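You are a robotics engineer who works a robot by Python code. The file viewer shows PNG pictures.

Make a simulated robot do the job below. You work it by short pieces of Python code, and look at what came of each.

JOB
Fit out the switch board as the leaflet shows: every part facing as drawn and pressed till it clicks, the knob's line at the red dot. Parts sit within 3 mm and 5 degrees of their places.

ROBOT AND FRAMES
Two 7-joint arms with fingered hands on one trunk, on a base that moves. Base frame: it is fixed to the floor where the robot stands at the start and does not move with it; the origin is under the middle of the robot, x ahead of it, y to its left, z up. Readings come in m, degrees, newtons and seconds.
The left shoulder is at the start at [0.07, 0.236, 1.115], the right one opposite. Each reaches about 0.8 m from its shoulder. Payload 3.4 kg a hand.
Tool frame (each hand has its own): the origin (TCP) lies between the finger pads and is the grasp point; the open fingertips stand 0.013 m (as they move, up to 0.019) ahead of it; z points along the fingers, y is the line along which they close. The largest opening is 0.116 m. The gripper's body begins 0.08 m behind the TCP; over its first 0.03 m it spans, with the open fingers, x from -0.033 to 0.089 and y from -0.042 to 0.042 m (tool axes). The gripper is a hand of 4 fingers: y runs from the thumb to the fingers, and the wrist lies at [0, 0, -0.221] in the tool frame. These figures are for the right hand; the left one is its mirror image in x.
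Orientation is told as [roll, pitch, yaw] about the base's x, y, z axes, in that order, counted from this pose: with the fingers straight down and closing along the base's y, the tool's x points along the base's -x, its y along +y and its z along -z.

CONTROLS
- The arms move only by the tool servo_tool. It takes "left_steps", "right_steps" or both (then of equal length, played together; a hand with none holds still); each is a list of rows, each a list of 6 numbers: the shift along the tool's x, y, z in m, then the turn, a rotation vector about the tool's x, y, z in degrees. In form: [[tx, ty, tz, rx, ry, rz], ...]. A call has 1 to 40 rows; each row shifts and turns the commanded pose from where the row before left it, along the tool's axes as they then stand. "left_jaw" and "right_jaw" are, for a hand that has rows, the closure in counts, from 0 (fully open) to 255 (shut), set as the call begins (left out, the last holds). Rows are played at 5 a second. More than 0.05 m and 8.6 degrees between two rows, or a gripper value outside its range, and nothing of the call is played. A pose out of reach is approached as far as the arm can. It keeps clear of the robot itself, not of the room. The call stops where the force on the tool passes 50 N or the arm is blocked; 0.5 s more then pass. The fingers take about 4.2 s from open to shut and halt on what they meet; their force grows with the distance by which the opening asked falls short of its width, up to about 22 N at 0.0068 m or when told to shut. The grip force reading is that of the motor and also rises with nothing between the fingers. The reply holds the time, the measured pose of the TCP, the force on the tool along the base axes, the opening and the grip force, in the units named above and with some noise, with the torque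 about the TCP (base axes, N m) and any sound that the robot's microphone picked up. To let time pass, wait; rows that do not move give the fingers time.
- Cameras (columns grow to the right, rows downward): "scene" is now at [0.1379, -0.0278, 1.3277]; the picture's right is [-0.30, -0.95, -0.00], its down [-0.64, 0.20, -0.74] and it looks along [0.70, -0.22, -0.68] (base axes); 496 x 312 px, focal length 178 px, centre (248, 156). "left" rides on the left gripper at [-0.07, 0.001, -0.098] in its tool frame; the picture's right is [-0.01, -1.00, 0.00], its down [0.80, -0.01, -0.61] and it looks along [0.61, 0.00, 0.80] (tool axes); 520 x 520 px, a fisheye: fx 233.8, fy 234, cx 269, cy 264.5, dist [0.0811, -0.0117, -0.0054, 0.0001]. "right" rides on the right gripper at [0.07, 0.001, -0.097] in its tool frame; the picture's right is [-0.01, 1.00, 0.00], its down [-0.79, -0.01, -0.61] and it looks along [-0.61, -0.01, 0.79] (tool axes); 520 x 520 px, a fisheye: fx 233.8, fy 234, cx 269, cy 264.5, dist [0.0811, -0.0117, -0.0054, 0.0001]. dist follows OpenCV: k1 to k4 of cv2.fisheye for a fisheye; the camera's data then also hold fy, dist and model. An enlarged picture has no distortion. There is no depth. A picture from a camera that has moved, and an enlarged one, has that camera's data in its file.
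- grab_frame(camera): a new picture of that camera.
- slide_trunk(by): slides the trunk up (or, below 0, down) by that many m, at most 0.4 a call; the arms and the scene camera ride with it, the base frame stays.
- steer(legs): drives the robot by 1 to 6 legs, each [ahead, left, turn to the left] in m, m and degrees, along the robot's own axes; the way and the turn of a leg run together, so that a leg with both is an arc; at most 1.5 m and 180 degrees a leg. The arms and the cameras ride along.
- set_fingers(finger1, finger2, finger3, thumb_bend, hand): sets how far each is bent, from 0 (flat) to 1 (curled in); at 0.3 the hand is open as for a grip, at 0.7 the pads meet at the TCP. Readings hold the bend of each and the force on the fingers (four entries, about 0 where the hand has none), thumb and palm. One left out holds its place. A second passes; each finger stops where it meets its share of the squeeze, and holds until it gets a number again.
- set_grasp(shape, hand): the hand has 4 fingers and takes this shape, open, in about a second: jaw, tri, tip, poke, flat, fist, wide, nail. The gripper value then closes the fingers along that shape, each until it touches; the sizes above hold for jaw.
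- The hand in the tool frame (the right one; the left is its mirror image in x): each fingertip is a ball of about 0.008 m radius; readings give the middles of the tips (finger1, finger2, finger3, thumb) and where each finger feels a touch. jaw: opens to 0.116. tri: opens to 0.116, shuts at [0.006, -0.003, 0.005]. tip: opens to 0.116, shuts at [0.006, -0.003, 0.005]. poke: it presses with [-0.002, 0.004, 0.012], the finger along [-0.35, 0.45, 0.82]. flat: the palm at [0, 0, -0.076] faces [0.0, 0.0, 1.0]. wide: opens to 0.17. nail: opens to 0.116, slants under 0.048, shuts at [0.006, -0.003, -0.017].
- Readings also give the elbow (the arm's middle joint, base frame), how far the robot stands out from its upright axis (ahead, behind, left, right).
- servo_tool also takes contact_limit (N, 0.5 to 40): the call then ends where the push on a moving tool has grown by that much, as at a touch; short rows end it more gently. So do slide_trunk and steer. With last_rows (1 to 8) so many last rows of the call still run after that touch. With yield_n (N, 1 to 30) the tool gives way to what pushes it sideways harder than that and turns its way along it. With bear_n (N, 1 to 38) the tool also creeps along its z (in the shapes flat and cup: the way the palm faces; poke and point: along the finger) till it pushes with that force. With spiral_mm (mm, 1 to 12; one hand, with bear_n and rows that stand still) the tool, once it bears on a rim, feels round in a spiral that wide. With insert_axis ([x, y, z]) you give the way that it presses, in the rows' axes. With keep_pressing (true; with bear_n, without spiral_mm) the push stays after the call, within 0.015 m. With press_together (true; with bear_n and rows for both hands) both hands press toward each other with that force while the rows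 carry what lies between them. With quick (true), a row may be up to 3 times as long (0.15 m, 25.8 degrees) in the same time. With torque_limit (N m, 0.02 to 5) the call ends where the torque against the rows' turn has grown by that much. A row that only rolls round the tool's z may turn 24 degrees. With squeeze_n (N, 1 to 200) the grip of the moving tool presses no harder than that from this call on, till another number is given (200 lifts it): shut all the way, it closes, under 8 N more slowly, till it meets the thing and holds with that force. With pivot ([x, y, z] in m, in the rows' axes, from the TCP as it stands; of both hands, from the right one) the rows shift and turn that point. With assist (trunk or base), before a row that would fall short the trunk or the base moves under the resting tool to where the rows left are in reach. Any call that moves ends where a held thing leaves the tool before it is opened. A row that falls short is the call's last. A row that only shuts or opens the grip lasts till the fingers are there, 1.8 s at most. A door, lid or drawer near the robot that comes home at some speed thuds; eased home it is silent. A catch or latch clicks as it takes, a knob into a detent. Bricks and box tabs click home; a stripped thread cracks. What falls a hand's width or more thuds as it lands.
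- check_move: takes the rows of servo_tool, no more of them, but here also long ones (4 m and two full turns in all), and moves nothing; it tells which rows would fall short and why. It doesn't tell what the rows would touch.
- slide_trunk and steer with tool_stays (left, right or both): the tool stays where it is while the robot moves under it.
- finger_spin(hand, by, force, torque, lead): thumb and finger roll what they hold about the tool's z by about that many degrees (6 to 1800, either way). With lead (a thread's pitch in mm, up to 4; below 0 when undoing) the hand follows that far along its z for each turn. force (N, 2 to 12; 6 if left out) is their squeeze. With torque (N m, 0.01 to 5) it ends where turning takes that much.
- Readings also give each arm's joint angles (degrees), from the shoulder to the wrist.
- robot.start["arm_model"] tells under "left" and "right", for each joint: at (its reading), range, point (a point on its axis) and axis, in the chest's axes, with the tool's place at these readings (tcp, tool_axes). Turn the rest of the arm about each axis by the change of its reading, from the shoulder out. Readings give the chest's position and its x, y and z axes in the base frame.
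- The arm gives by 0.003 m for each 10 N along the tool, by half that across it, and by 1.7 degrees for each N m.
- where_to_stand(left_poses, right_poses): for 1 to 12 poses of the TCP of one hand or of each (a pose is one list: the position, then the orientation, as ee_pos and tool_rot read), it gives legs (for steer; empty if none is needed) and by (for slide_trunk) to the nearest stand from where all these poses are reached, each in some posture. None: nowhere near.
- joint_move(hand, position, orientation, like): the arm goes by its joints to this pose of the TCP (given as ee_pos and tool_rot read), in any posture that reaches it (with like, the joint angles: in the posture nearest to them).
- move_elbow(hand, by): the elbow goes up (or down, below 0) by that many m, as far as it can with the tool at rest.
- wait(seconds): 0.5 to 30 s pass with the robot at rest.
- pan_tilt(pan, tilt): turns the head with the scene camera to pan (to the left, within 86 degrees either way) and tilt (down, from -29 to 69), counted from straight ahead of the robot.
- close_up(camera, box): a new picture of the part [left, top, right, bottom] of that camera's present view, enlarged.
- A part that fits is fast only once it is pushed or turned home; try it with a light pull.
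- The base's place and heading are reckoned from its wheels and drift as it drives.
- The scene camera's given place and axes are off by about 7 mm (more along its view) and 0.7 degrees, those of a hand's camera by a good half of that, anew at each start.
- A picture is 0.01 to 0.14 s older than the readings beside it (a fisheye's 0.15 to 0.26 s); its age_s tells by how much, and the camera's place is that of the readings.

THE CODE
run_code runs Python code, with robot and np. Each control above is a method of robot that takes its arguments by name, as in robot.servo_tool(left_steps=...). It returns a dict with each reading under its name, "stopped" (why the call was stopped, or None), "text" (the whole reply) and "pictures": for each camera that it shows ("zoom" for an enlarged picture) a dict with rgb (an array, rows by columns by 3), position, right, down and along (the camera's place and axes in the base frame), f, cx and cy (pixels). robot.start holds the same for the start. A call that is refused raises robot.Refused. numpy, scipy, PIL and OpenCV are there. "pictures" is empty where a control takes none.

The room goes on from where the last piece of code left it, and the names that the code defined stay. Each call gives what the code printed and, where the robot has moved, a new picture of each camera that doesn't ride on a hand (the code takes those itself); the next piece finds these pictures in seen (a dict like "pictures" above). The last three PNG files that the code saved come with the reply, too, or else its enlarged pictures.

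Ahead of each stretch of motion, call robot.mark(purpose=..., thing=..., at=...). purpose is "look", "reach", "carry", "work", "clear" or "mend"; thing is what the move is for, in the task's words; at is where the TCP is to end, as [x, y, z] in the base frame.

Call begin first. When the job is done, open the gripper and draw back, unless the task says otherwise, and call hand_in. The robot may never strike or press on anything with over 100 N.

Request:
begin()

```text
The code runs in /workdir/runs/start0.
time_s: 0.0
left_ee_pos: [0.4713, 0.219, 0.9899]
left_tool_rot: [0.1, 0.1, 0.0]
left_contact_force: [-0.1, 0.2, 0.4]
left_ft_torque: [-0.02, -0.02, -0.02]
left_width: 0.116
left_grasp_force: 0.0
left_shape: jaw
left_bend: [0.3, 0.3, 0.3, 0.3]
left_finger forces: [0.0, 0.1, 0.0, 0.0, 0.0, 0.0]
left_fingertips: [[-0.0187, 0.0661, 0.0059], [0.0195, 0.0663, 0.0048], [0.0189, -0.0663, 0.0049], [-0.0188, -0.066, 0.0054]]
left_joint angles: [77.4, 46.4, -56.6, 101.3, -94.4, 115.2, -38.6]
left_elbow: [0.2706, 0.4177, 1.083]
right_ee_pos: [0.3312, -0.4788, 0.9589]
right_tool_rot: [0.0, 0.1, 0.0]
right_contact_force: [-0.2, -0.4, 0.8]
right_ft_torque: [0.0, -0.01, 0.0]
right_width: 0.1161
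right_grasp_force: 0.1
right_shape: jaw
right_bend: [0.3, 0.3, 0.3, 0.3]
right_finger forces: [0.1, 0.1, 0.1, 0.0, 0.0, 0.0]
right_fingertips: [[0.0194, 0.0659, 0.0046], [-0.0186, 0.066, 0.0051], [-0.0188, -0.0665, 0.0056], [0.0193, -0.0662, 0.0051]]
right_joint angles: [52.6, 109.5, -48.6, 114.8, 103.0, -90.1, -80.4]
right_elbow: [0.0287, -0.5011, 1.1736]
trunk travel left (down, up): [-0.622, 0.318]
robot x, y, heading: [-0.0012, 0.0004, -0.0]
stands out: [0.566, 0.263, 0.493, 0.563]
chest position: [0.0028, -0.0007, 1.1149]
chest axes: [[1.0, 0.0, -0.002], [0.0, 1.0, 0.0008], [0.002, -0.0008, 1.0]]
head pan, tilt: [-17.4, 42.4]
at 0 s; pictures: scene
```

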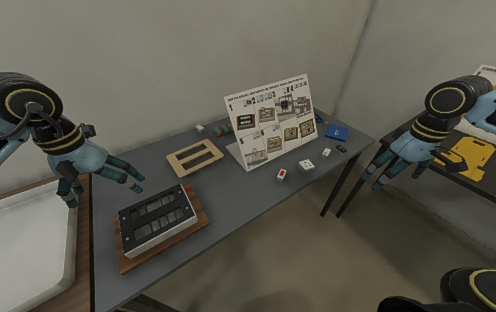

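```python
from PIL import Image
import cv2
def sv(p,name,scale=1):
    im=Image.fromarray(p['rgb'])
    if scale!=1: im=im.resize((int(im.width*scale),int(im.height*scale)),Image.LANCZOS)
    im.save(name)
r=robot.close_up(camera='scene',box=[220,70,325,175]); z1=r['pictures']['zoom']; print(z1['rgb'].shape, {k:v for k,v in z1.items() if k!='rgb'}); sv(z1,'a.png',2)
r=robot.close_up(camera='scene',box=[105,130,235,280]); z2=r['pictures']['zoom']; sv(z2,'b.png',2)
r=robot.close_up(camera='scene',box=[265,110,365,190]); z3=r['pictures']['zoom']; sv(z3,'c.png',2)
print(r['text'])
print(robot.start.keys()); print(robot.start['arm_model'])
```

```text
(312, 496, 3) {'position': array([ 0.1379, -0.0278,  1.3277]), 'right': array([-2.992e-01, -9.542e-01, -1.000e-04]), 'down': array([-0.6444,  0.2021, -0.7375]), 'along': array([ 0.7038, -0.2205, -0.6753]), 'f': 528.3, 'cx': 175.2, 'cy': 255.5, 'age_s': 0.047}
3.90 times; it has an f, cx and cy of its own
dict_keys(['stopped', 'text', 'time_s', 'left_ee_pos', 'left_tool_rot', 'left_contact_force', 'left_ft_torque', 'left_width', 'left_grasp_force', 'left_shape', 'left_bend', 'left_finger forces', 'left_fingertips', 'left_joint angles', 'left_elbow', 'right_ee_pos', 'right_tool_rot', 'right_contact_force', 'right_ft_torque', 'right_width', 'right_grasp_force', 'right_shape', 'right_bend', 'right_finger forces', 'right_fingertips', 'right_joint angles', 'right_elbow', 'trunk travel left (down, up)', 'robot x, y, heading', 'stands out', 'chest position', 'chest axes', 'head pan, tilt', 'pictures', 'arm_model'])
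{'left': {'at': [77.37, 46.44, -56.65, 101.35, -94.37, 115.17, -38.63], 'range': [[-66.0, 170.0], [-23.0, 147.0], [-147.0, 147.0], [2.0, 144.0], [-164.0, 164.0], [-115.0, 115.0], [-172.0, 172.0]], 'point': [[0.0678, 0.17, 0.0001], [0.0678, 0.2369, 0.0], [0.123, 0.2964, -0.0123], [0.2721, 0.4186, -0.0293], [0.3498, 0.3671, 0.0103], [0.4661, 0.2213, 0.0985], [0.4663, 0.2213, 0.0435]], 'axis': [[0.0, -1.0, 0.0008], [0.2167, 0.0008, 0.9762], [-0.6727, -0.7246, 0.1499], [0.2079, -0.3795, -0.9015], [-0.5639, 0.7066, -0.4275], [0.7811, 0.6244, 0.0019], [-0.003, 0.0008, 1.0]], 'slides': [False, False, False, False, False, False, False], 'tcp': [0.4668, 0.2211, -0.1229], 'tool_axes': [[-1.0, -0.0001, -0.003], [-0.0001, 1.0, -0.0008], [0.003, -0.0008, -1.0]]}, 'right': {'at': [52.61, 109.55, -48.59, 114.75, 102.97, -90.09, -80.42], 'range': [[-66.0, 170.0], [-23.0, 147.0], [-147.0, 147.0], [2.0, 144.0], [-164.0, 164.0], [-115.0, 115.0], [-172.0, 172.0]], 'point': [[0.0678, -0.1683, 0.0004], [0.0678, -0.2352, 0.0004], [0.0459, -0.3125, 0.0171], [0.0225, -0.5001, 0.0588], [0.1229, -0.5115, 0.0657], [0.3264, -0.4771, 0.0666], [0.3266, -0.4771, 0.0116]], 'axis': [[0.0, -1.0, 0.0008], [-0.6056, -0.0006, -0.7958], [-0.2663, -0.9422, 0.2033], [-0.0418, 0.2221, 0.9741], [0.986, 0.1667, 0.0043], [0.1667, -0.986, 0.0015], [0.003, -0.0011, -1.0]], 'slides': [False, False, False, False, False, False, False], 'tcp': [0.3271, -0.4773, -0.1548], 'tool_axes': [[-1.0, -0.0002, -0.003], [-0.0002, 1.0, -0.0011], [0.003, -0.0011, -1.0]]}}
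at 0 s; pictures: a.png, b.png, c.png
```

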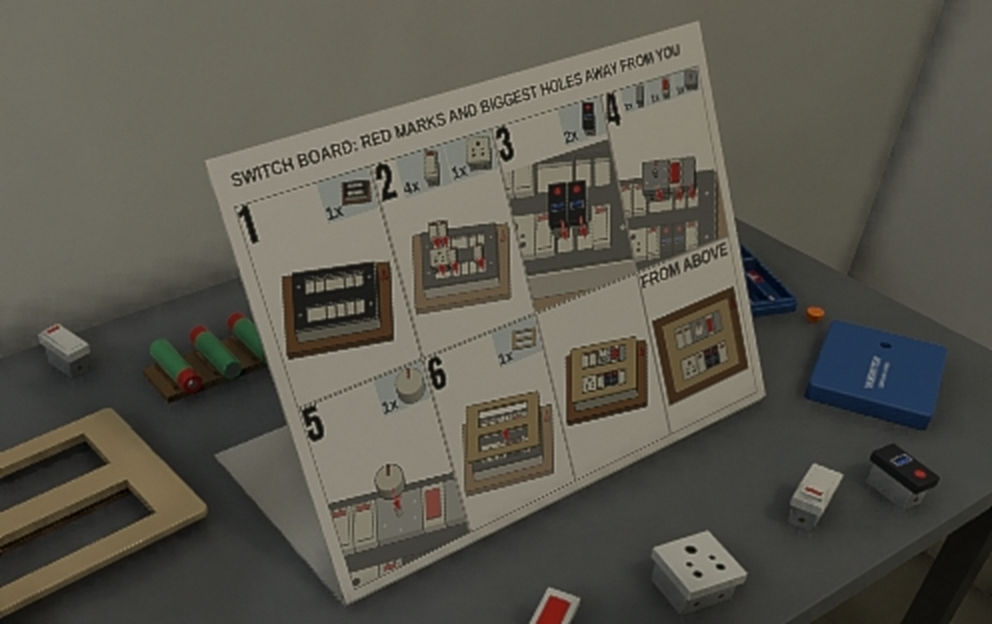

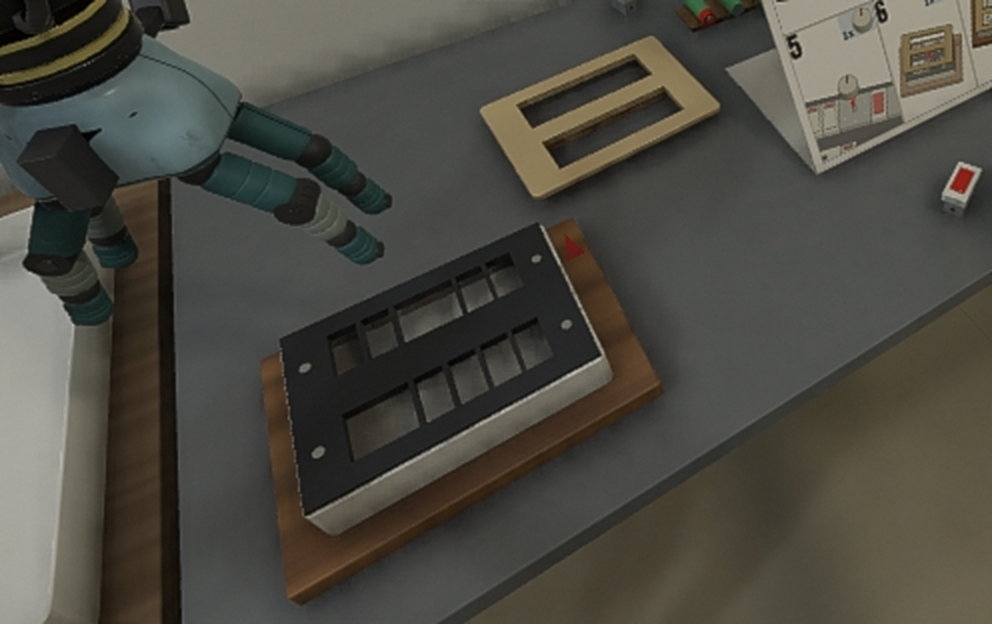

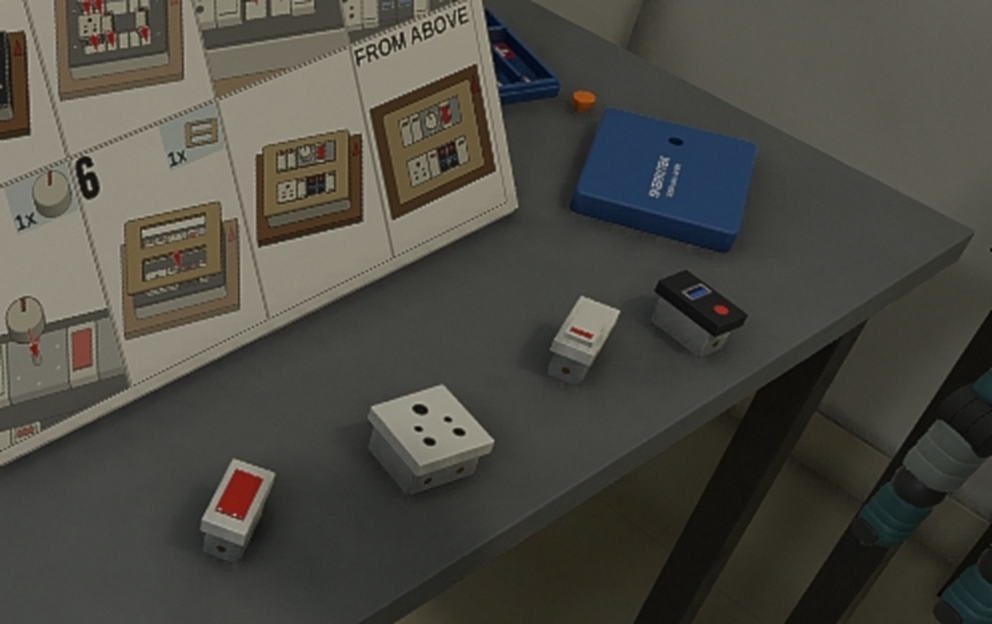

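```python
def zoom(cx,cy,w=82,cam='scene',name=None,scale=2):
    h=w*312/496 if cam=='scene' else w
    r=robot.close_up(camera=cam,box=[cx-w/2,cy-h/2,cx+w/2,cy+h/2]); z=r['pictures']['zoom']
    if name: sv(z,name,scale)
    return z
za=zoom(252,112,60,name='a.png',scale=2.5)
zb=zoom(290,100,60,name='b.png',scale=2.5)
zc=zoom(292,132,60,name='c.png',scale=2.5)
print(za['f'])
```

```text
1467.6
at 0 s; pictures: a.png, b.png, c.png
```

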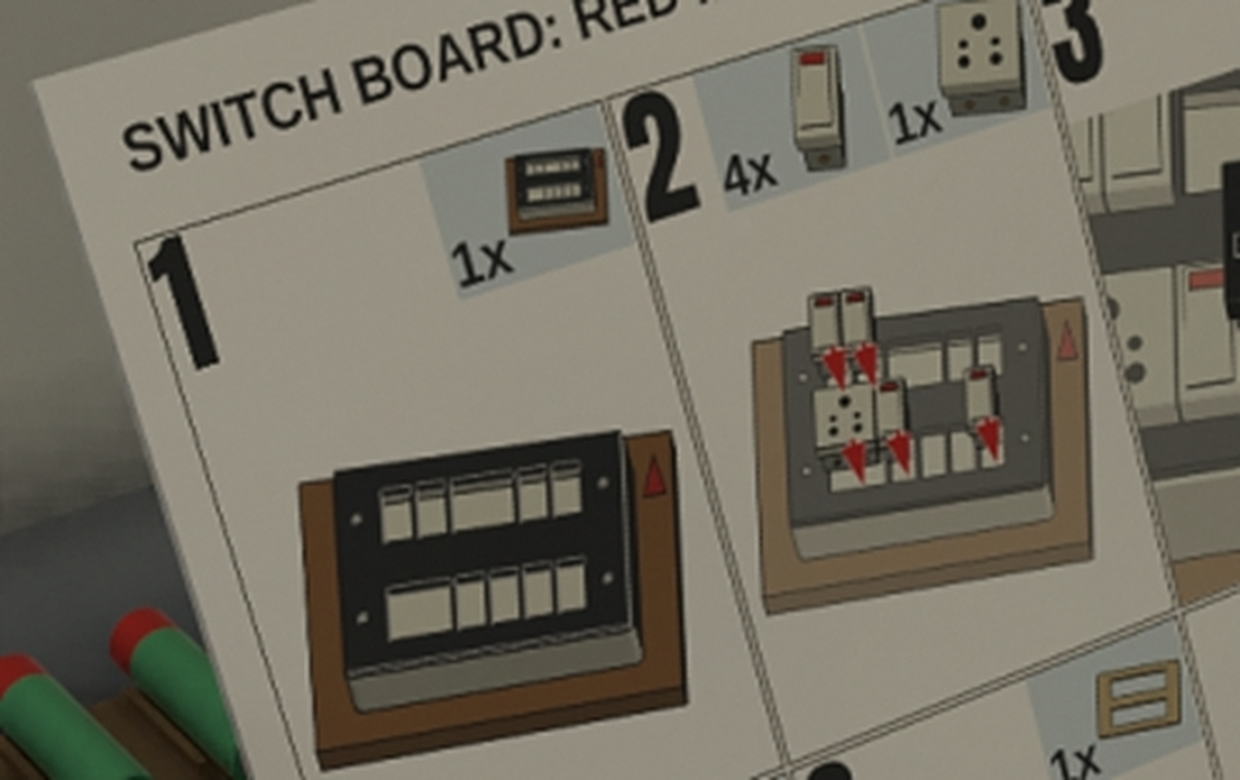

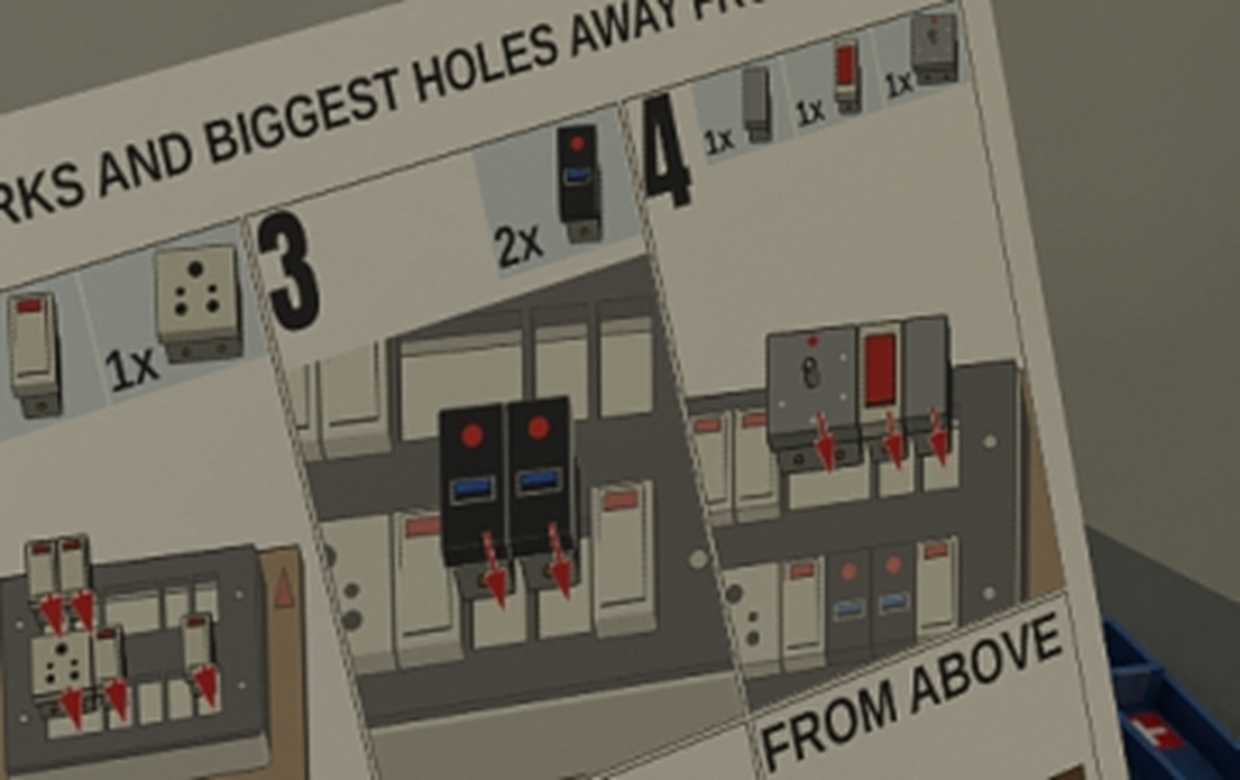

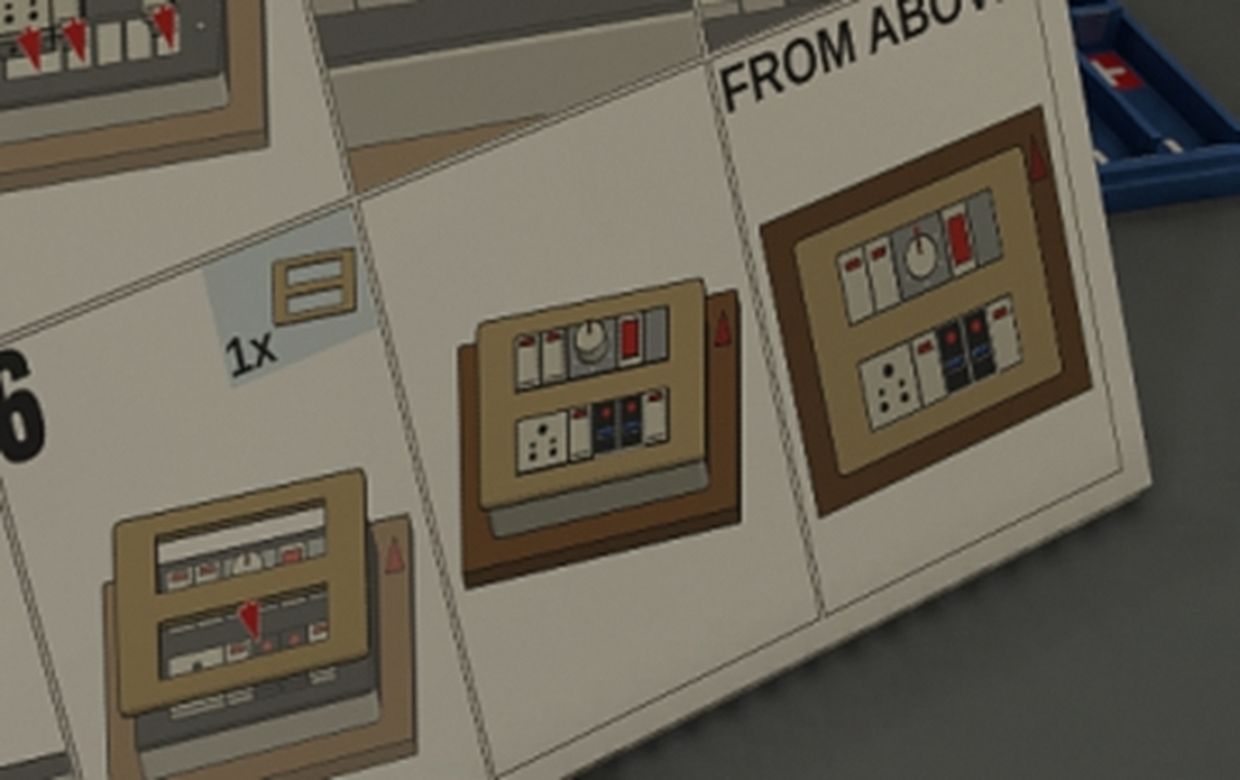

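```python
za=zoom(255,150,60,name='a.png',scale=2)
zb=zoom(205,145,82,name='b.png',scale=2)
zc=zoom(436,130,120,name='c.png',scale=2)
```

```text
at 0 s; pictures: a.png, b.png, c.png
```

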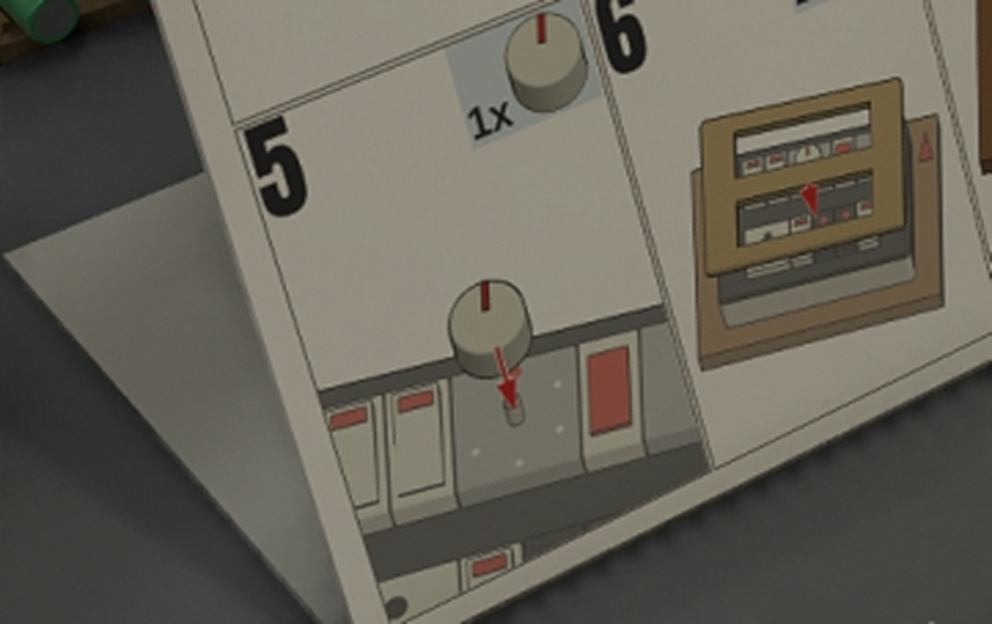

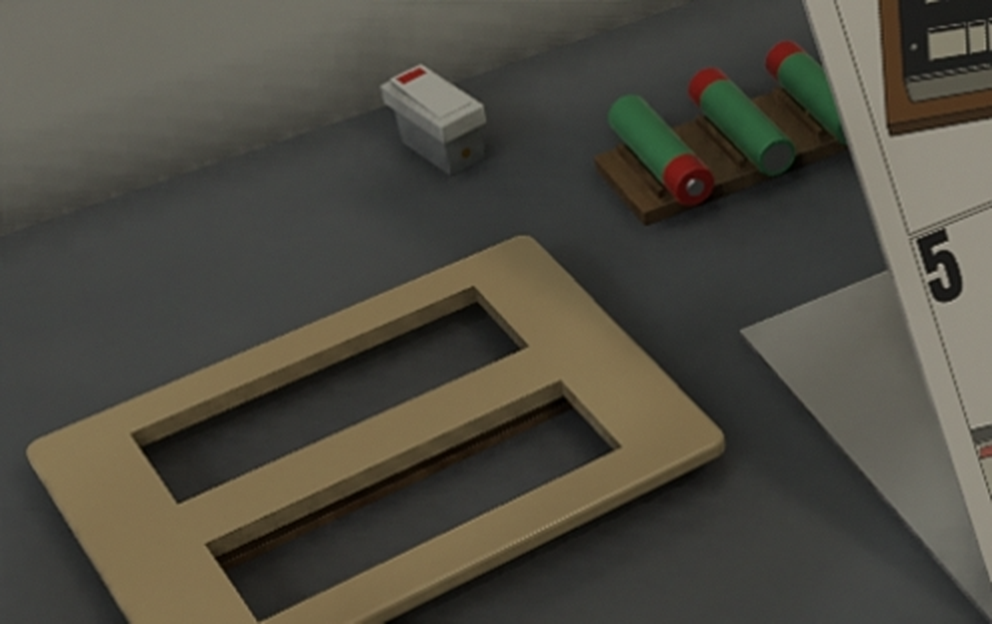

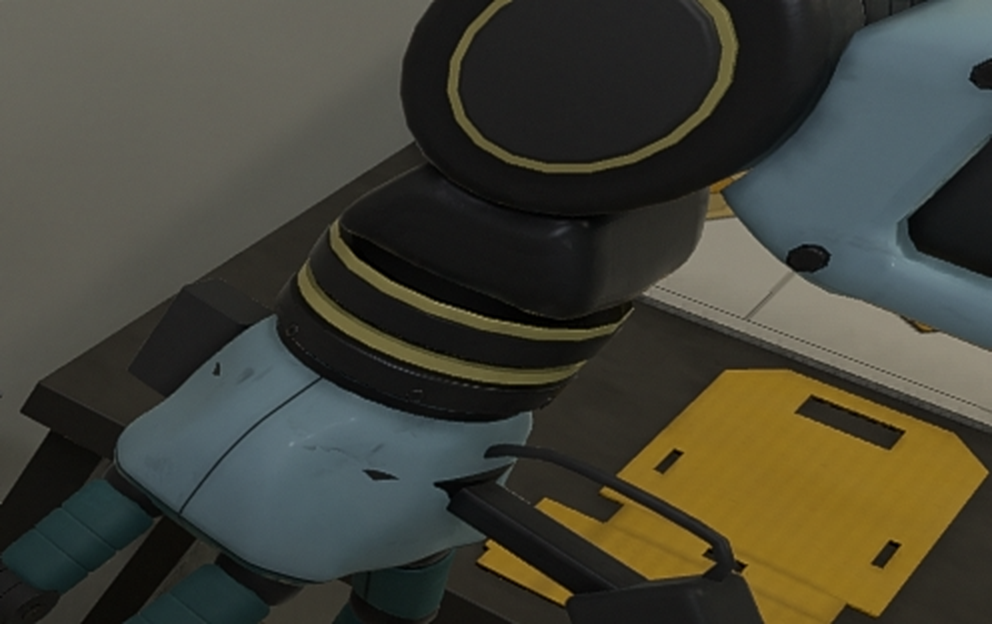

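```python
l=robot.grab_frame(camera='left')['pictures']['left']; sv(l,'a.png',2)
r_=robot.grab_frame(camera='right')['pictures']['right']; sv(r_,'b.png',2)
s=robot.grab_frame(camera='scene')['pictures']['scene']; sv(s,'c.png',3)
print({k:v for k,v in l.items() if k!='rgb'})
```

```text
{'position': array([0.5425, 0.2216, 1.0885]), 'right': array([ 8.8e-03, -1.0e+00, -6.0e-04]), 'down': array([-0.7949, -0.0074,  0.6067]), 'along': array([-0.6066, -0.0049, -0.795 ]), 'f': 233.8, 'cx': 269.0, 'cy': 264.5, 'fy': 234.0, 'dist': array([ 0.0811, -0.0117, -0.0054,  0.0001]), 'model': 'fisheye', 'age_s': 0.199}
at 0 s; pictures: a.png, b.png, c.png
```

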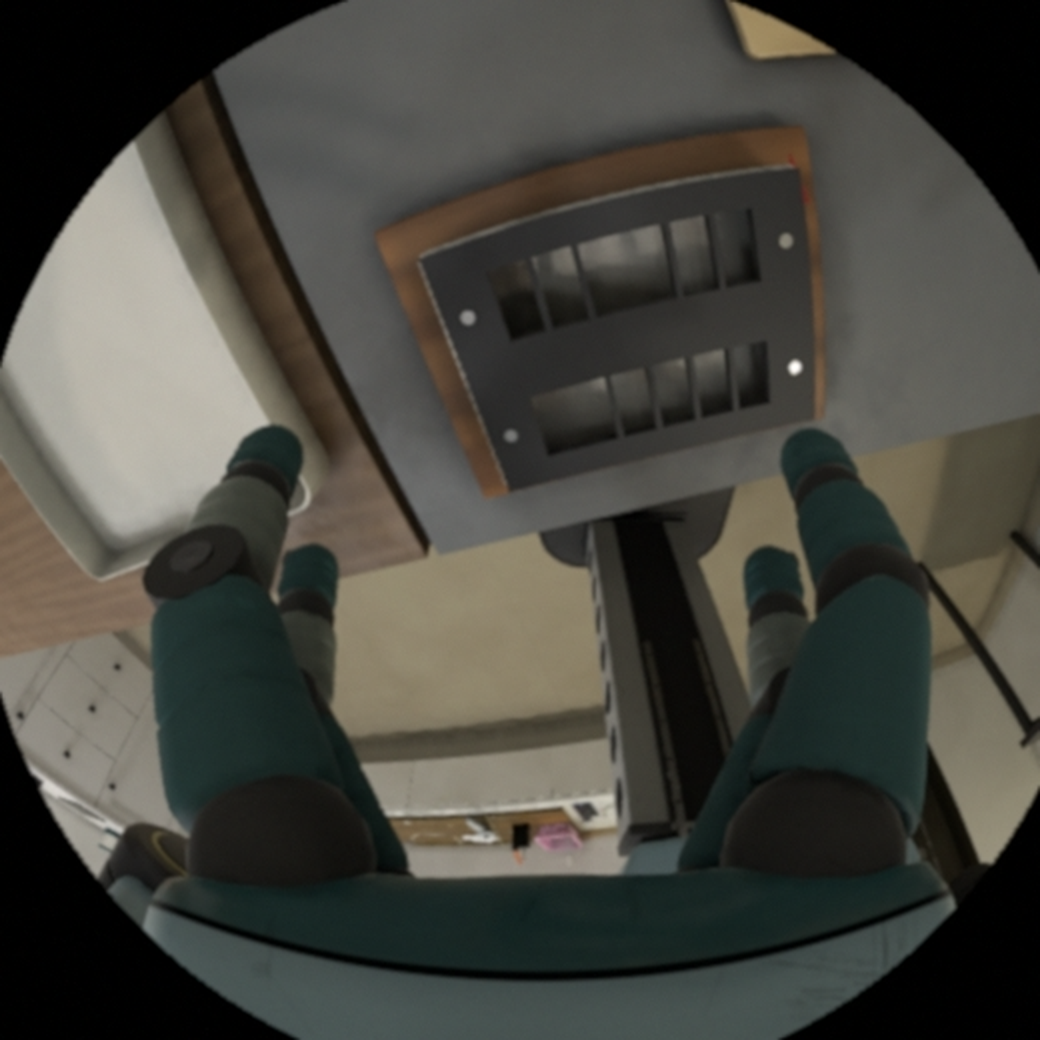

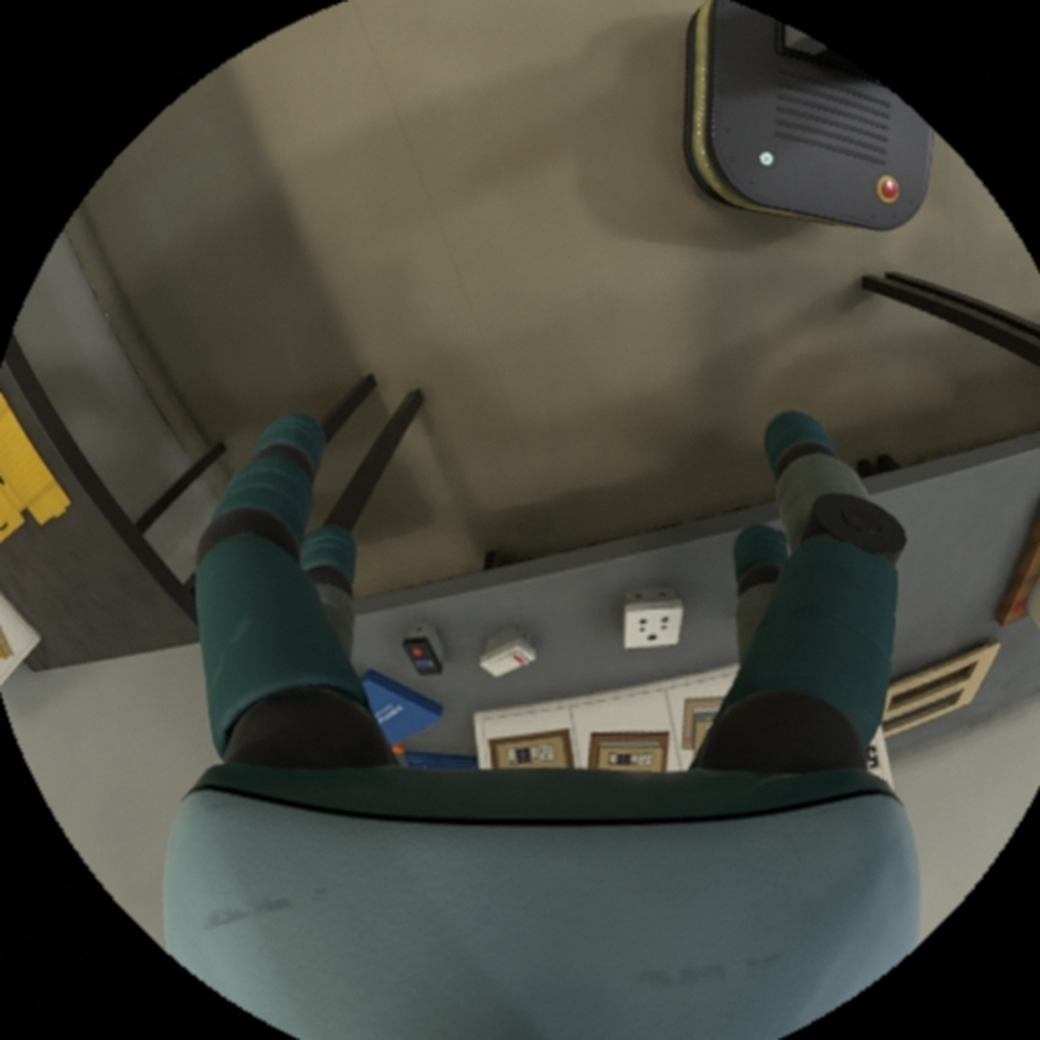

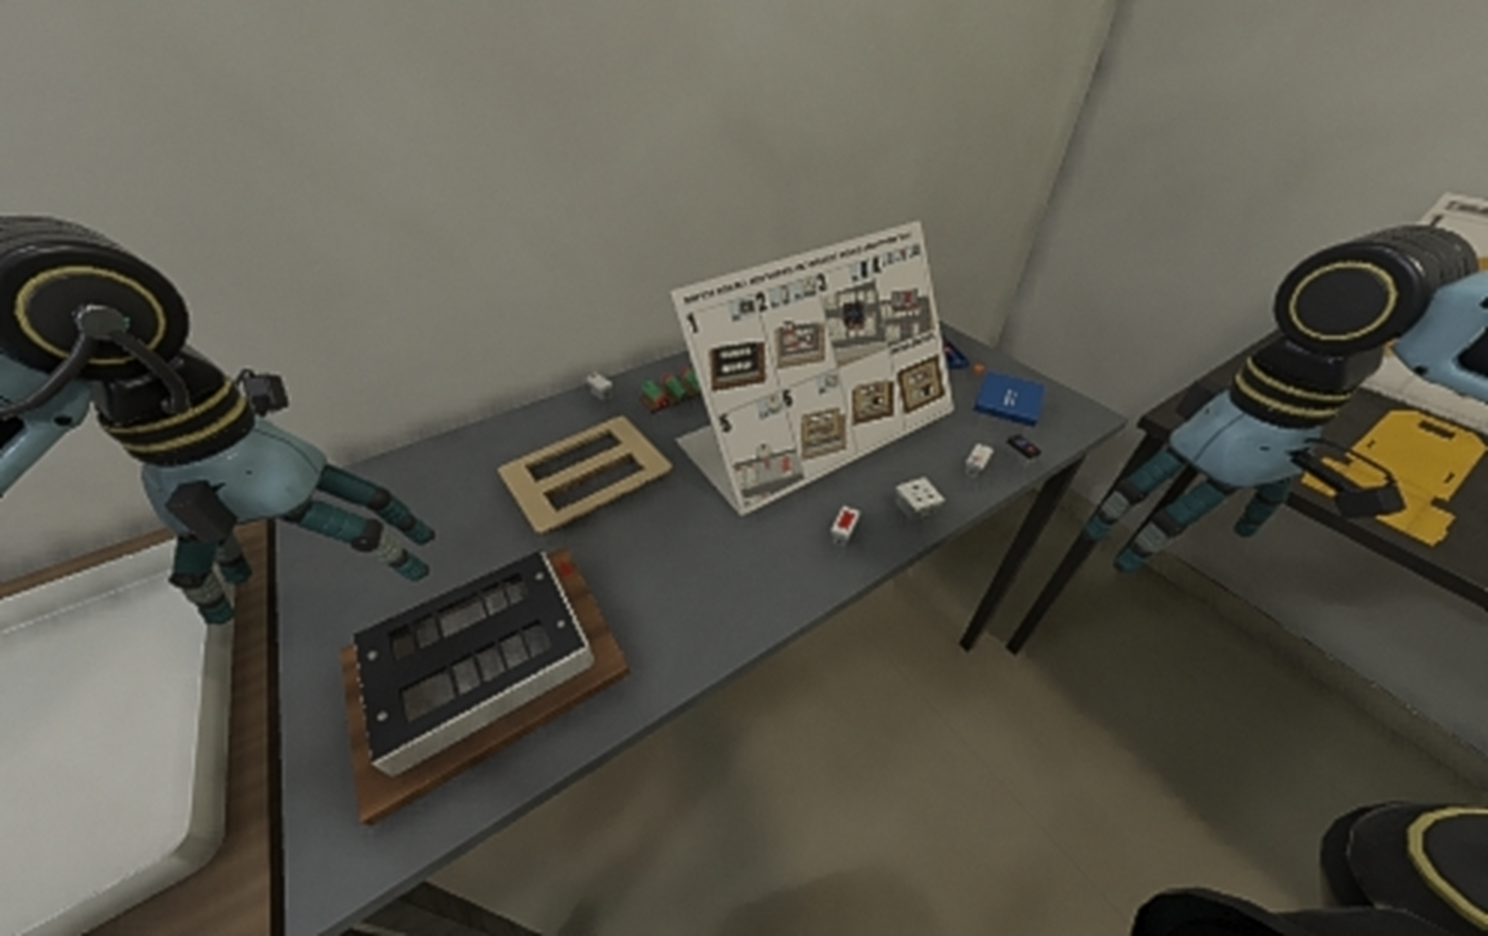

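```python
S0=s
Z0={}
for nm,(cx,cy) in dict(board=(160,222),boardL=(140,235),boardR=(180,210),cover=(196,155),parts1=(295,170),parts2=(330,148),sw=(205,135)).items():
    Z0[nm]=zoom(cx,cy,82)
L0=l; R0=r_
robot.mark(purpose='look',thing='the switch board parts',at=[0.471,0.219,0.99])
r=robot.pan_tilt(pan=35,tilt=42)
print(r['text'])
S1=r['pictures']['scene']; sv(S1,'a.png',3)
```

```text
time_s: 1.6
left_ee_pos: [0.4714, 0.2186, 0.9895]
left_tool_rot: [0.2, 0.1, 0.0]
left_contact_force: [0.3, 0.1, -0.7]
left_ft_torque: [-0.05, -0.02, -0.02]
left_width: 0.116
left_grasp_force: 0.0
left_shape: jaw
left_bend: [0.3, 0.3, 0.3, 0.3]
left_finger forces: [0.0, 0.0, 0.1, 0.0, 0.0, 0.0]
left_fingertips: [[-0.0187, 0.0661, 0.0059], [0.0195, 0.0663, 0.0048], [0.0189, -0.0663, 0.0049], [-0.0188, -0.066, 0.0054]]
left_joint angles: [77.4, 46.3, -56.7, 101.3, -94.4, 115.2, -38.6]
left_elbow: [0.2774, 0.4176, 1.0849]
right_ee_pos: [0.3313, -0.4792, 0.9592]
right_tool_rot: [0.1, 0.1, 0.0]
right_contact_force: [0.1, -0.1, 0.3]
right_ft_torque: [-0.01, 0.02, -0.01]
right_width: 0.1161
right_grasp_force: 0.1
right_shape: jaw
right_bend: [0.3, 0.3, 0.3, 0.3]
right_finger forces: [0.1, 0.1, 0.0, 0.0, 0.0, 0.1]
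right_fingertips: [[0.0194, 0.0659, 0.0046], [-0.0186, 0.066, 0.0051], [-0.0188, -0.0665, 0.0056], [0.0193, -0.0662, 0.0051]]
right_joint angles: [52.6, 109.5, -48.5, 114.6, 103.0, -90.2, -80.5]
right_elbow: [0.0254, -0.4995, 1.1734]
trunk travel left (down, up): [-0.622, 0.318]
robot x, y, heading: [-0.0012, 0.0004, -0.0]
stands out: [0.567, 0.263, 0.493, 0.563]
chest position: [0.0028, -0.0006, 1.1149]
chest axes: [[1.0, 0.0, -0.002], [0.0, 1.0, 0.0007], [0.002, -0.0007, 1.0]]
head pan, tilt: [35.1, 41.9]
Traceback (most recent call last):
  File "code5", line 9, in <module>
    S1=r['pictures']['scene']; sv(S1,'a.png',3)
       ~~~~~~~~~~~~~^^^^^^^^^
KeyError: 'scene'
at 2 s; pictures: scene, 018_zoom.png, 019_zoom.png, 020_zoom.png
```

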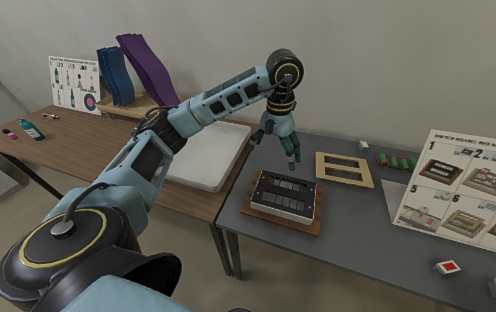

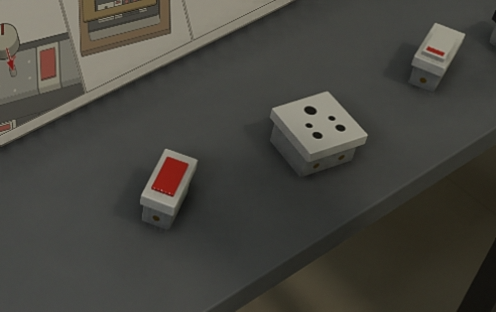

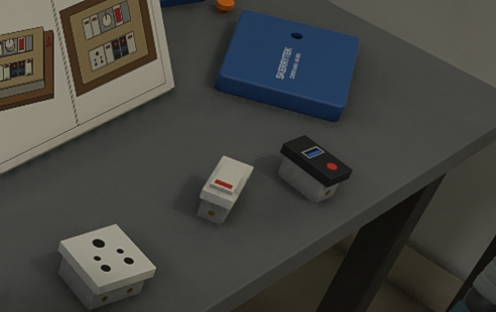

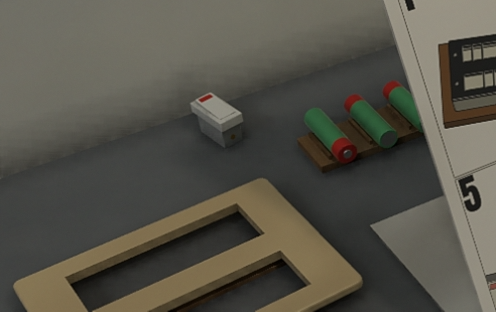

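```python
S1=robot.grab_frame(camera='scene')['pictures']['scene']; sv(S1,'a.png',3)
print({k:v for k,v in S1.items() if k!='rgb'})
zb=zoom(70,110,140,name='b.png',scale=2)
zc=zoom(250,410,130,cam='left',name='c.png',scale=2)
print({k:v for k,v in zc.items() if k!='rgb'})
```

```text
{'position': array([0.1261, 0.0505, 1.3285]), 'right': array([ 0.5745, -0.8185, -0.0018]), 'down': array([-0.5483, -0.3832, -0.7433]), 'along': array([ 0.6077,  0.428 , -0.6689]), 'f': 177.8, 'cx': 248.0, 'cy': 156.0, 'age_s': 0.031}
{'position': array([0.5427, 0.2202, 1.0863]), 'right': array([ 0.0088, -1.    , -0.0021]), 'down': array([-0.7938, -0.0082,  0.6081]), 'along': array([-0.6081, -0.0037, -0.7939]), 'f': 607.7, 'cx': 329.1, 'cy': -216.2, 'age_s': 0.216}
at 2 s; pictures: a.png, b.png, c.png
```

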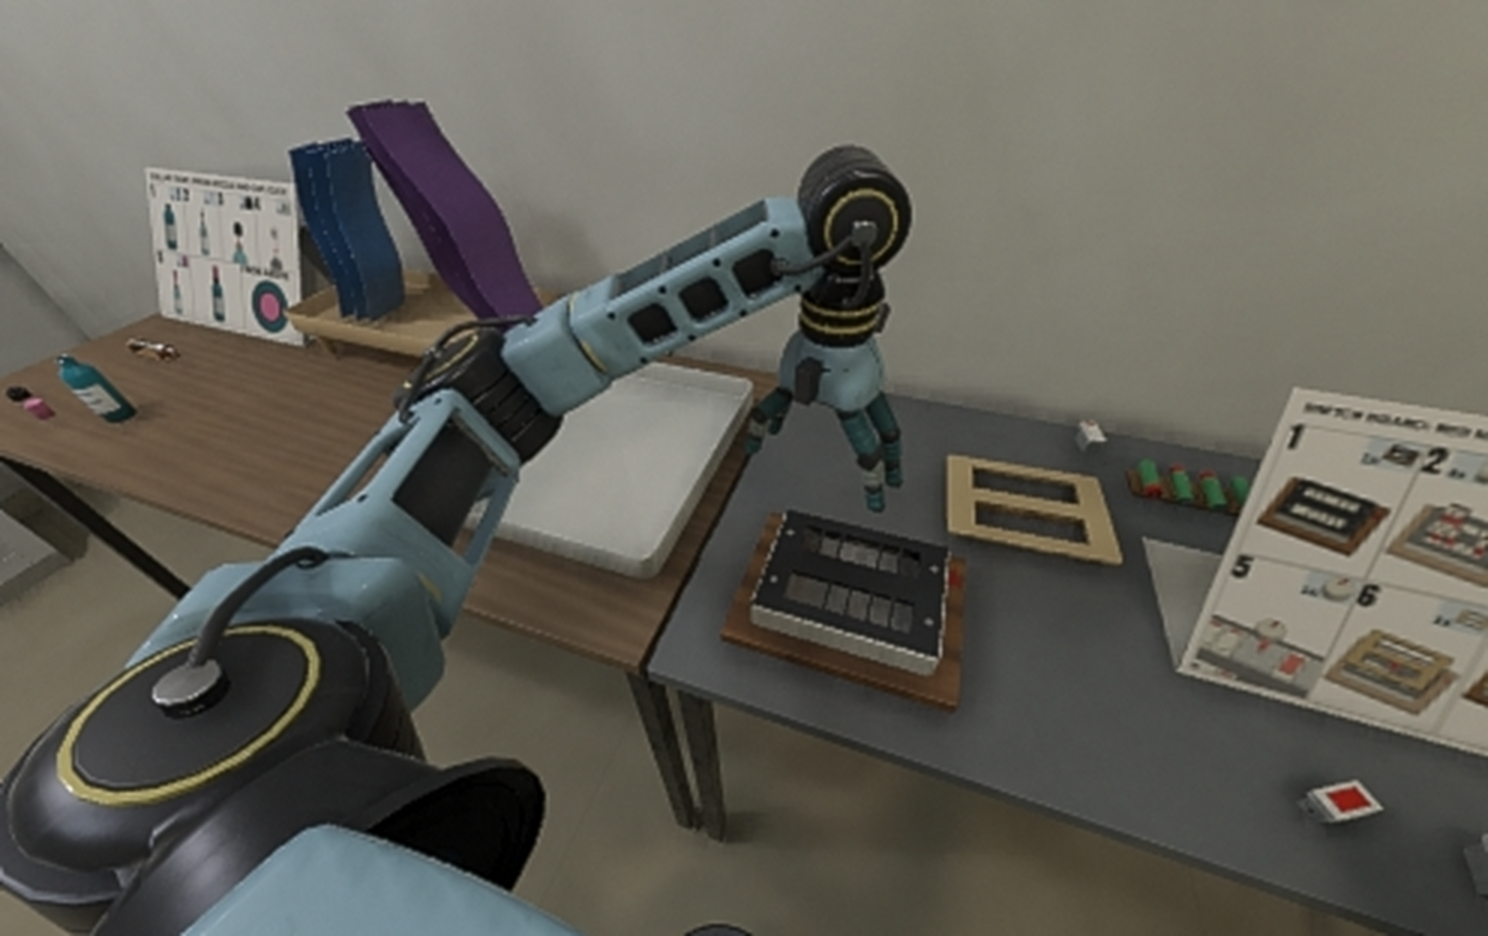

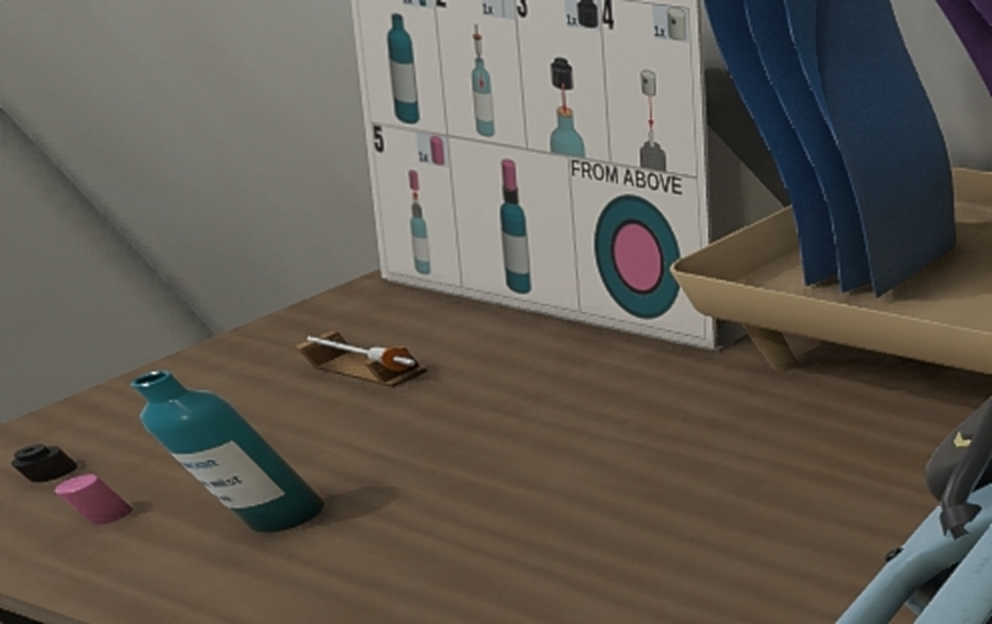

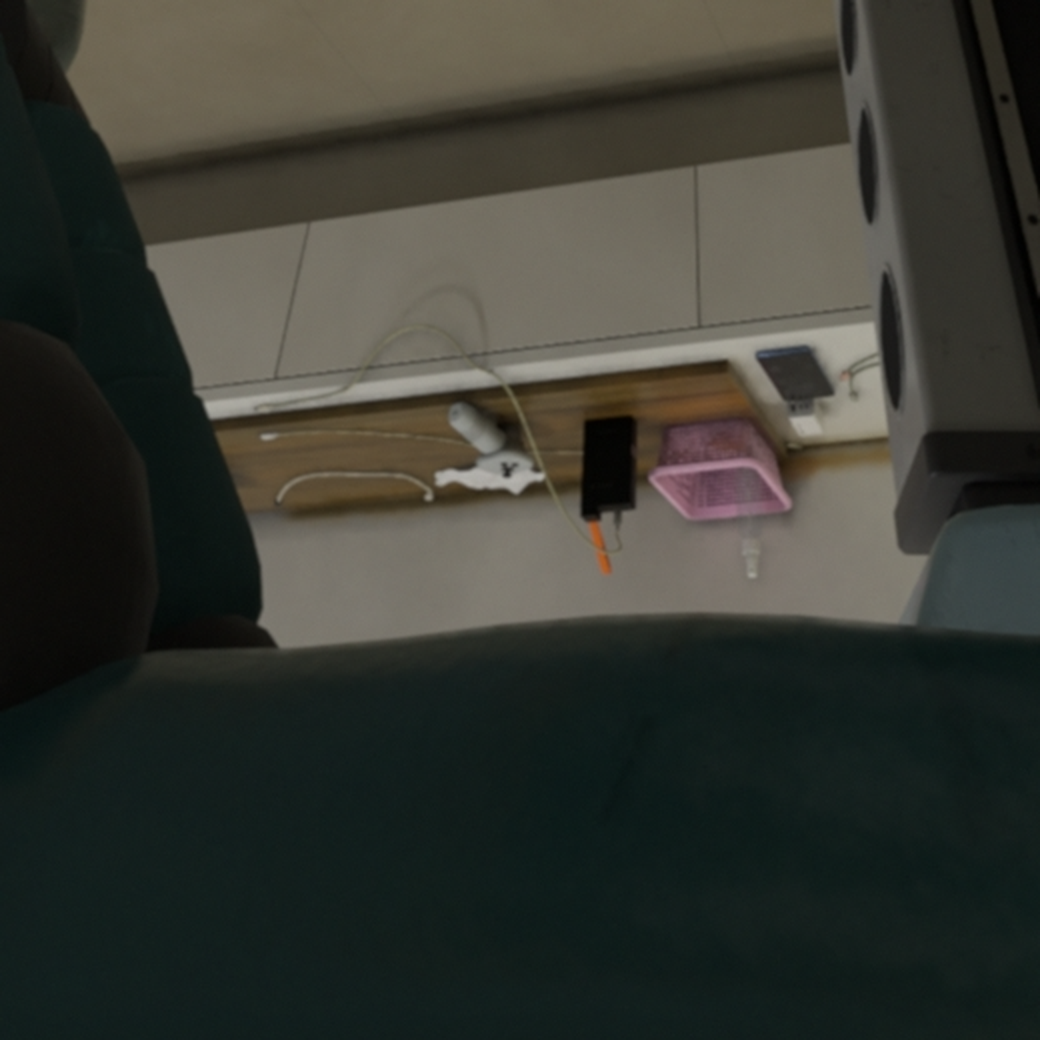

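```python
np.set_printoptions(precision=4,suppress=True,linewidth=150)
from scipy.spatial.transform import Rotation as Rot
from scipy.optimize import least_squares
def camR(p):
    M=np.array([p['right'],p['down'],p['along']],float).T
    U,_,Vt=np.linalg.svd(M); return U@Vt
def ray(p,u,v):
    if p.get('model')=='fisheye':
        K=np.array([[p['f'],0,p['cx']],[0,p['fy'],p['cy']],[0,0,1]])
        xd=(u-p['cx'])/p['f']; yd=(v-p['cy'])/p['fy']; td=np.hypot(xd,yd); t=td; k=p['dist']
        for i in range(20):
            t=t-(t*(1+k[0]*t**2+k[1]*t**4+k[2]*t**6+k[3]*t**8)-td)/(1+3*k[0]*t**2+5*k[1]*t**4+7*k[2]*t**6+9*k[3]*t**8)
        d=np.array([np.sin(t)*xd/td,np.sin(t)*yd/td,np.cos(t)])
    else:
        d=np.array([(u-p['cx'])/p['f'],(v-p['cy'])/p['f'],1.]); d/=np.linalg.norm(d)
    return np.array(p['position'],float),camR(p)@d
def proj(p,P):
    P=np.atleast_2d(P); c=(P-np.array(p['position']))@camR(p)
    if p.get('model')=='fisheye':
        rr=np.hypot(c[:,0],c[:,1]); t=np.arctan2(rr,c[:,2]); k=p['dist']
        td=t*(1+k[0]*t**2+k[1]*t**4+k[2]*t**6+k[3]*t**8)
        return np.c_[p['cx']+p['f']*td*c[:,0]/rr,p['cy']+p['fy']*td*c[:,1]/rr]
    return np.c_[p['cx']+p['f']*c[:,0]/c[:,2],p['cy']+p['f']*c[:,1]/c[:,2]]
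def onz(p,u,v,z):
    o,d=ray(p,u,v); return o+d*(z-o[2])/d[2]
def tri(obs):
    A=np.zeros((3,3)); b=np.zeros(3); rs=[ray(*o) for o in obs]
    for o,d in rs:
        M=np.eye(3)-np.outer(d,d); A+=M; b+=M@o
    P=np.linalg.solve(A,b)
    return P,[round(float(np.linalg.norm(np.cross(P-o,d))),4) for o,d in rs]
# board screws
for a,b in [((305,368),(468,318)),((318,452),(511,436)),((536,258),(786,241)),((566,324),(795,367))]:
    print(tri([(z2,a[0]/2,a[1]/2),(L0,b[0]/2,b[1]/2)]))
print('table corner',tri([(S1,648/3,672/3),(L0,440/2,553/2)]))
print('socket big hole',tri([(z3,420/2,409/2),(R0,651/2,637/2)]))
print('usb red',tri([(z3,721/2,310/2),(R0,418/2,652/2)]))
print('sw red',tri([(z3,581/2,331/2),(R0,519/2,657/2)]))
print('cover corner',tri([(z2,537/2,197/2),(L0,748/2,57/2)]))
```

```text
(array([0.494 , 0.2498, 0.8399]), [0.0085, 0.0085])
(array([0.426 , 0.2292, 0.8418]), [0.0079, 0.0079])
(array([0.5441, 0.087 , 0.8356]), [0.0049, 0.0049])
(array([0.4741, 0.067 , 0.8384]), [0.0047, 0.0047])
table corner (array([0.292 , 0.2972, 0.7916]), [0.0047, 0.0047])
socket big hole (array([ 0.5471, -0.3942,  0.8285]), [0.0049, 0.0049])
usb red (array([ 0.5535, -0.5761,  0.84  ]), [0.0073, 0.0073])
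sw red (array([ 0.5638, -0.4979,  0.8362]), [0.0078, 0.0078])
cover corner (array([0.6577, 0.0964, 0.784 ]), [0.0071, 0.0071])
at 2 s; pictures: none, as the robot has not moved
```

```python
zt=0.785
for nm,(u,v) in dict(frontR=(1127,420),front=(600,780),backL=(330,462),back=(680,355),backR=(945,325),leafBL=(743,513),leafBR=(955,411),leafback=(676,438),sw=(600,397),bat=(655,410),blue=(1010,412),box=(955,362),
   cover1=(499,465),cover2=(622,417),cover3=(671,465),cover4=(541,532),lamp=(843,540),sock=(918,510),sw2=(977,470),usb=(1020,455),rtab=(1137,420),rtab2=(1487,608)).items():
    print(nm,onz(S0,u/3,v/3,zt))
print('leaf TL',tri([(S0,670/3,292/3),(S1,1295/3,388/3)]))
print('leaf BL',tri([(S0,743/3,513/3),(S1,1177/3,672/3)]))
print('sw far',tri([(S0,597/3,378/3),(S1,1092/3,428/3)]))
```

```text
frontR [ 0.6253 -0.851   0.785 ]
front [0.3378 0.0483 0.785 ]
backL [0.9054 0.3935 0.785 ]
back [ 1.054  -0.1835  0.785 ]
backR [ 1.0057 -0.7485  0.785 ]
leafBL [ 0.6162 -0.1762  0.785 ]
leafBR [ 0.7331 -0.5915  0.785 ]
leafback [ 0.8042 -0.1222  0.785 ]
sw [ 0.9563 -0.0183  0.785 ]
bat [ 0.8891 -0.1038  0.785 ]
blue [ 0.7026 -0.6791  0.785 ]
box [ 0.8701 -0.6827  0.785 ]
cover1 [0.821  0.1474 0.785 ]
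cover2 [ 0.8861 -0.0472  0.785 ]
cover3 [ 0.743  -0.1015  0.785 ]
cover4 [0.6639 0.0908 0.785 ]
lamp [ 0.531  -0.2872  0.785 ]
sock [ 0.5489 -0.4095  0.785 ]
sw2 [ 0.5946 -0.5373  0.785 ]
usb [ 0.6041 -0.6215  0.785 ]
rtab [ 0.6203 -0.867   0.785 ]
rtab2 [ 0.2116 -0.9624  0.785 ]
leaf TL (array([ 0.7606, -0.128 ,  1.0494]), [0.0023, 0.0023])
leaf BL (array([ 0.6793, -0.1953,  0.7154]), [0.0014, 0.0014])
sw far (array([ 1.0381, -0.0189,  0.7774]), [0.0033, 0.0033])
at 2 s; pictures: none, as the robot has not moved
```

```python
Z1={}
for nm,(cx,cy) in dict(board=(282,200),cover=(345,165),lamp=(447,267)).items():
    Z1[nm]=zoom(cx,cy,82)
ZL0={'board':zoom(310,160,240,cam='left')}
robot.mark(purpose='look',thing='the switch board parts',at=[0.471,0.219,0.99])
r=robot.pan_tilt(pan=-70,tilt=35)
S2=robot.grab_frame(camera='scene')['pictures']['scene']; sv(S2,'a.png',3)
sv(ZL0['board'],'b.png',2)
```

```text
at 4 s; pictures: scene, a.png, b.png
```

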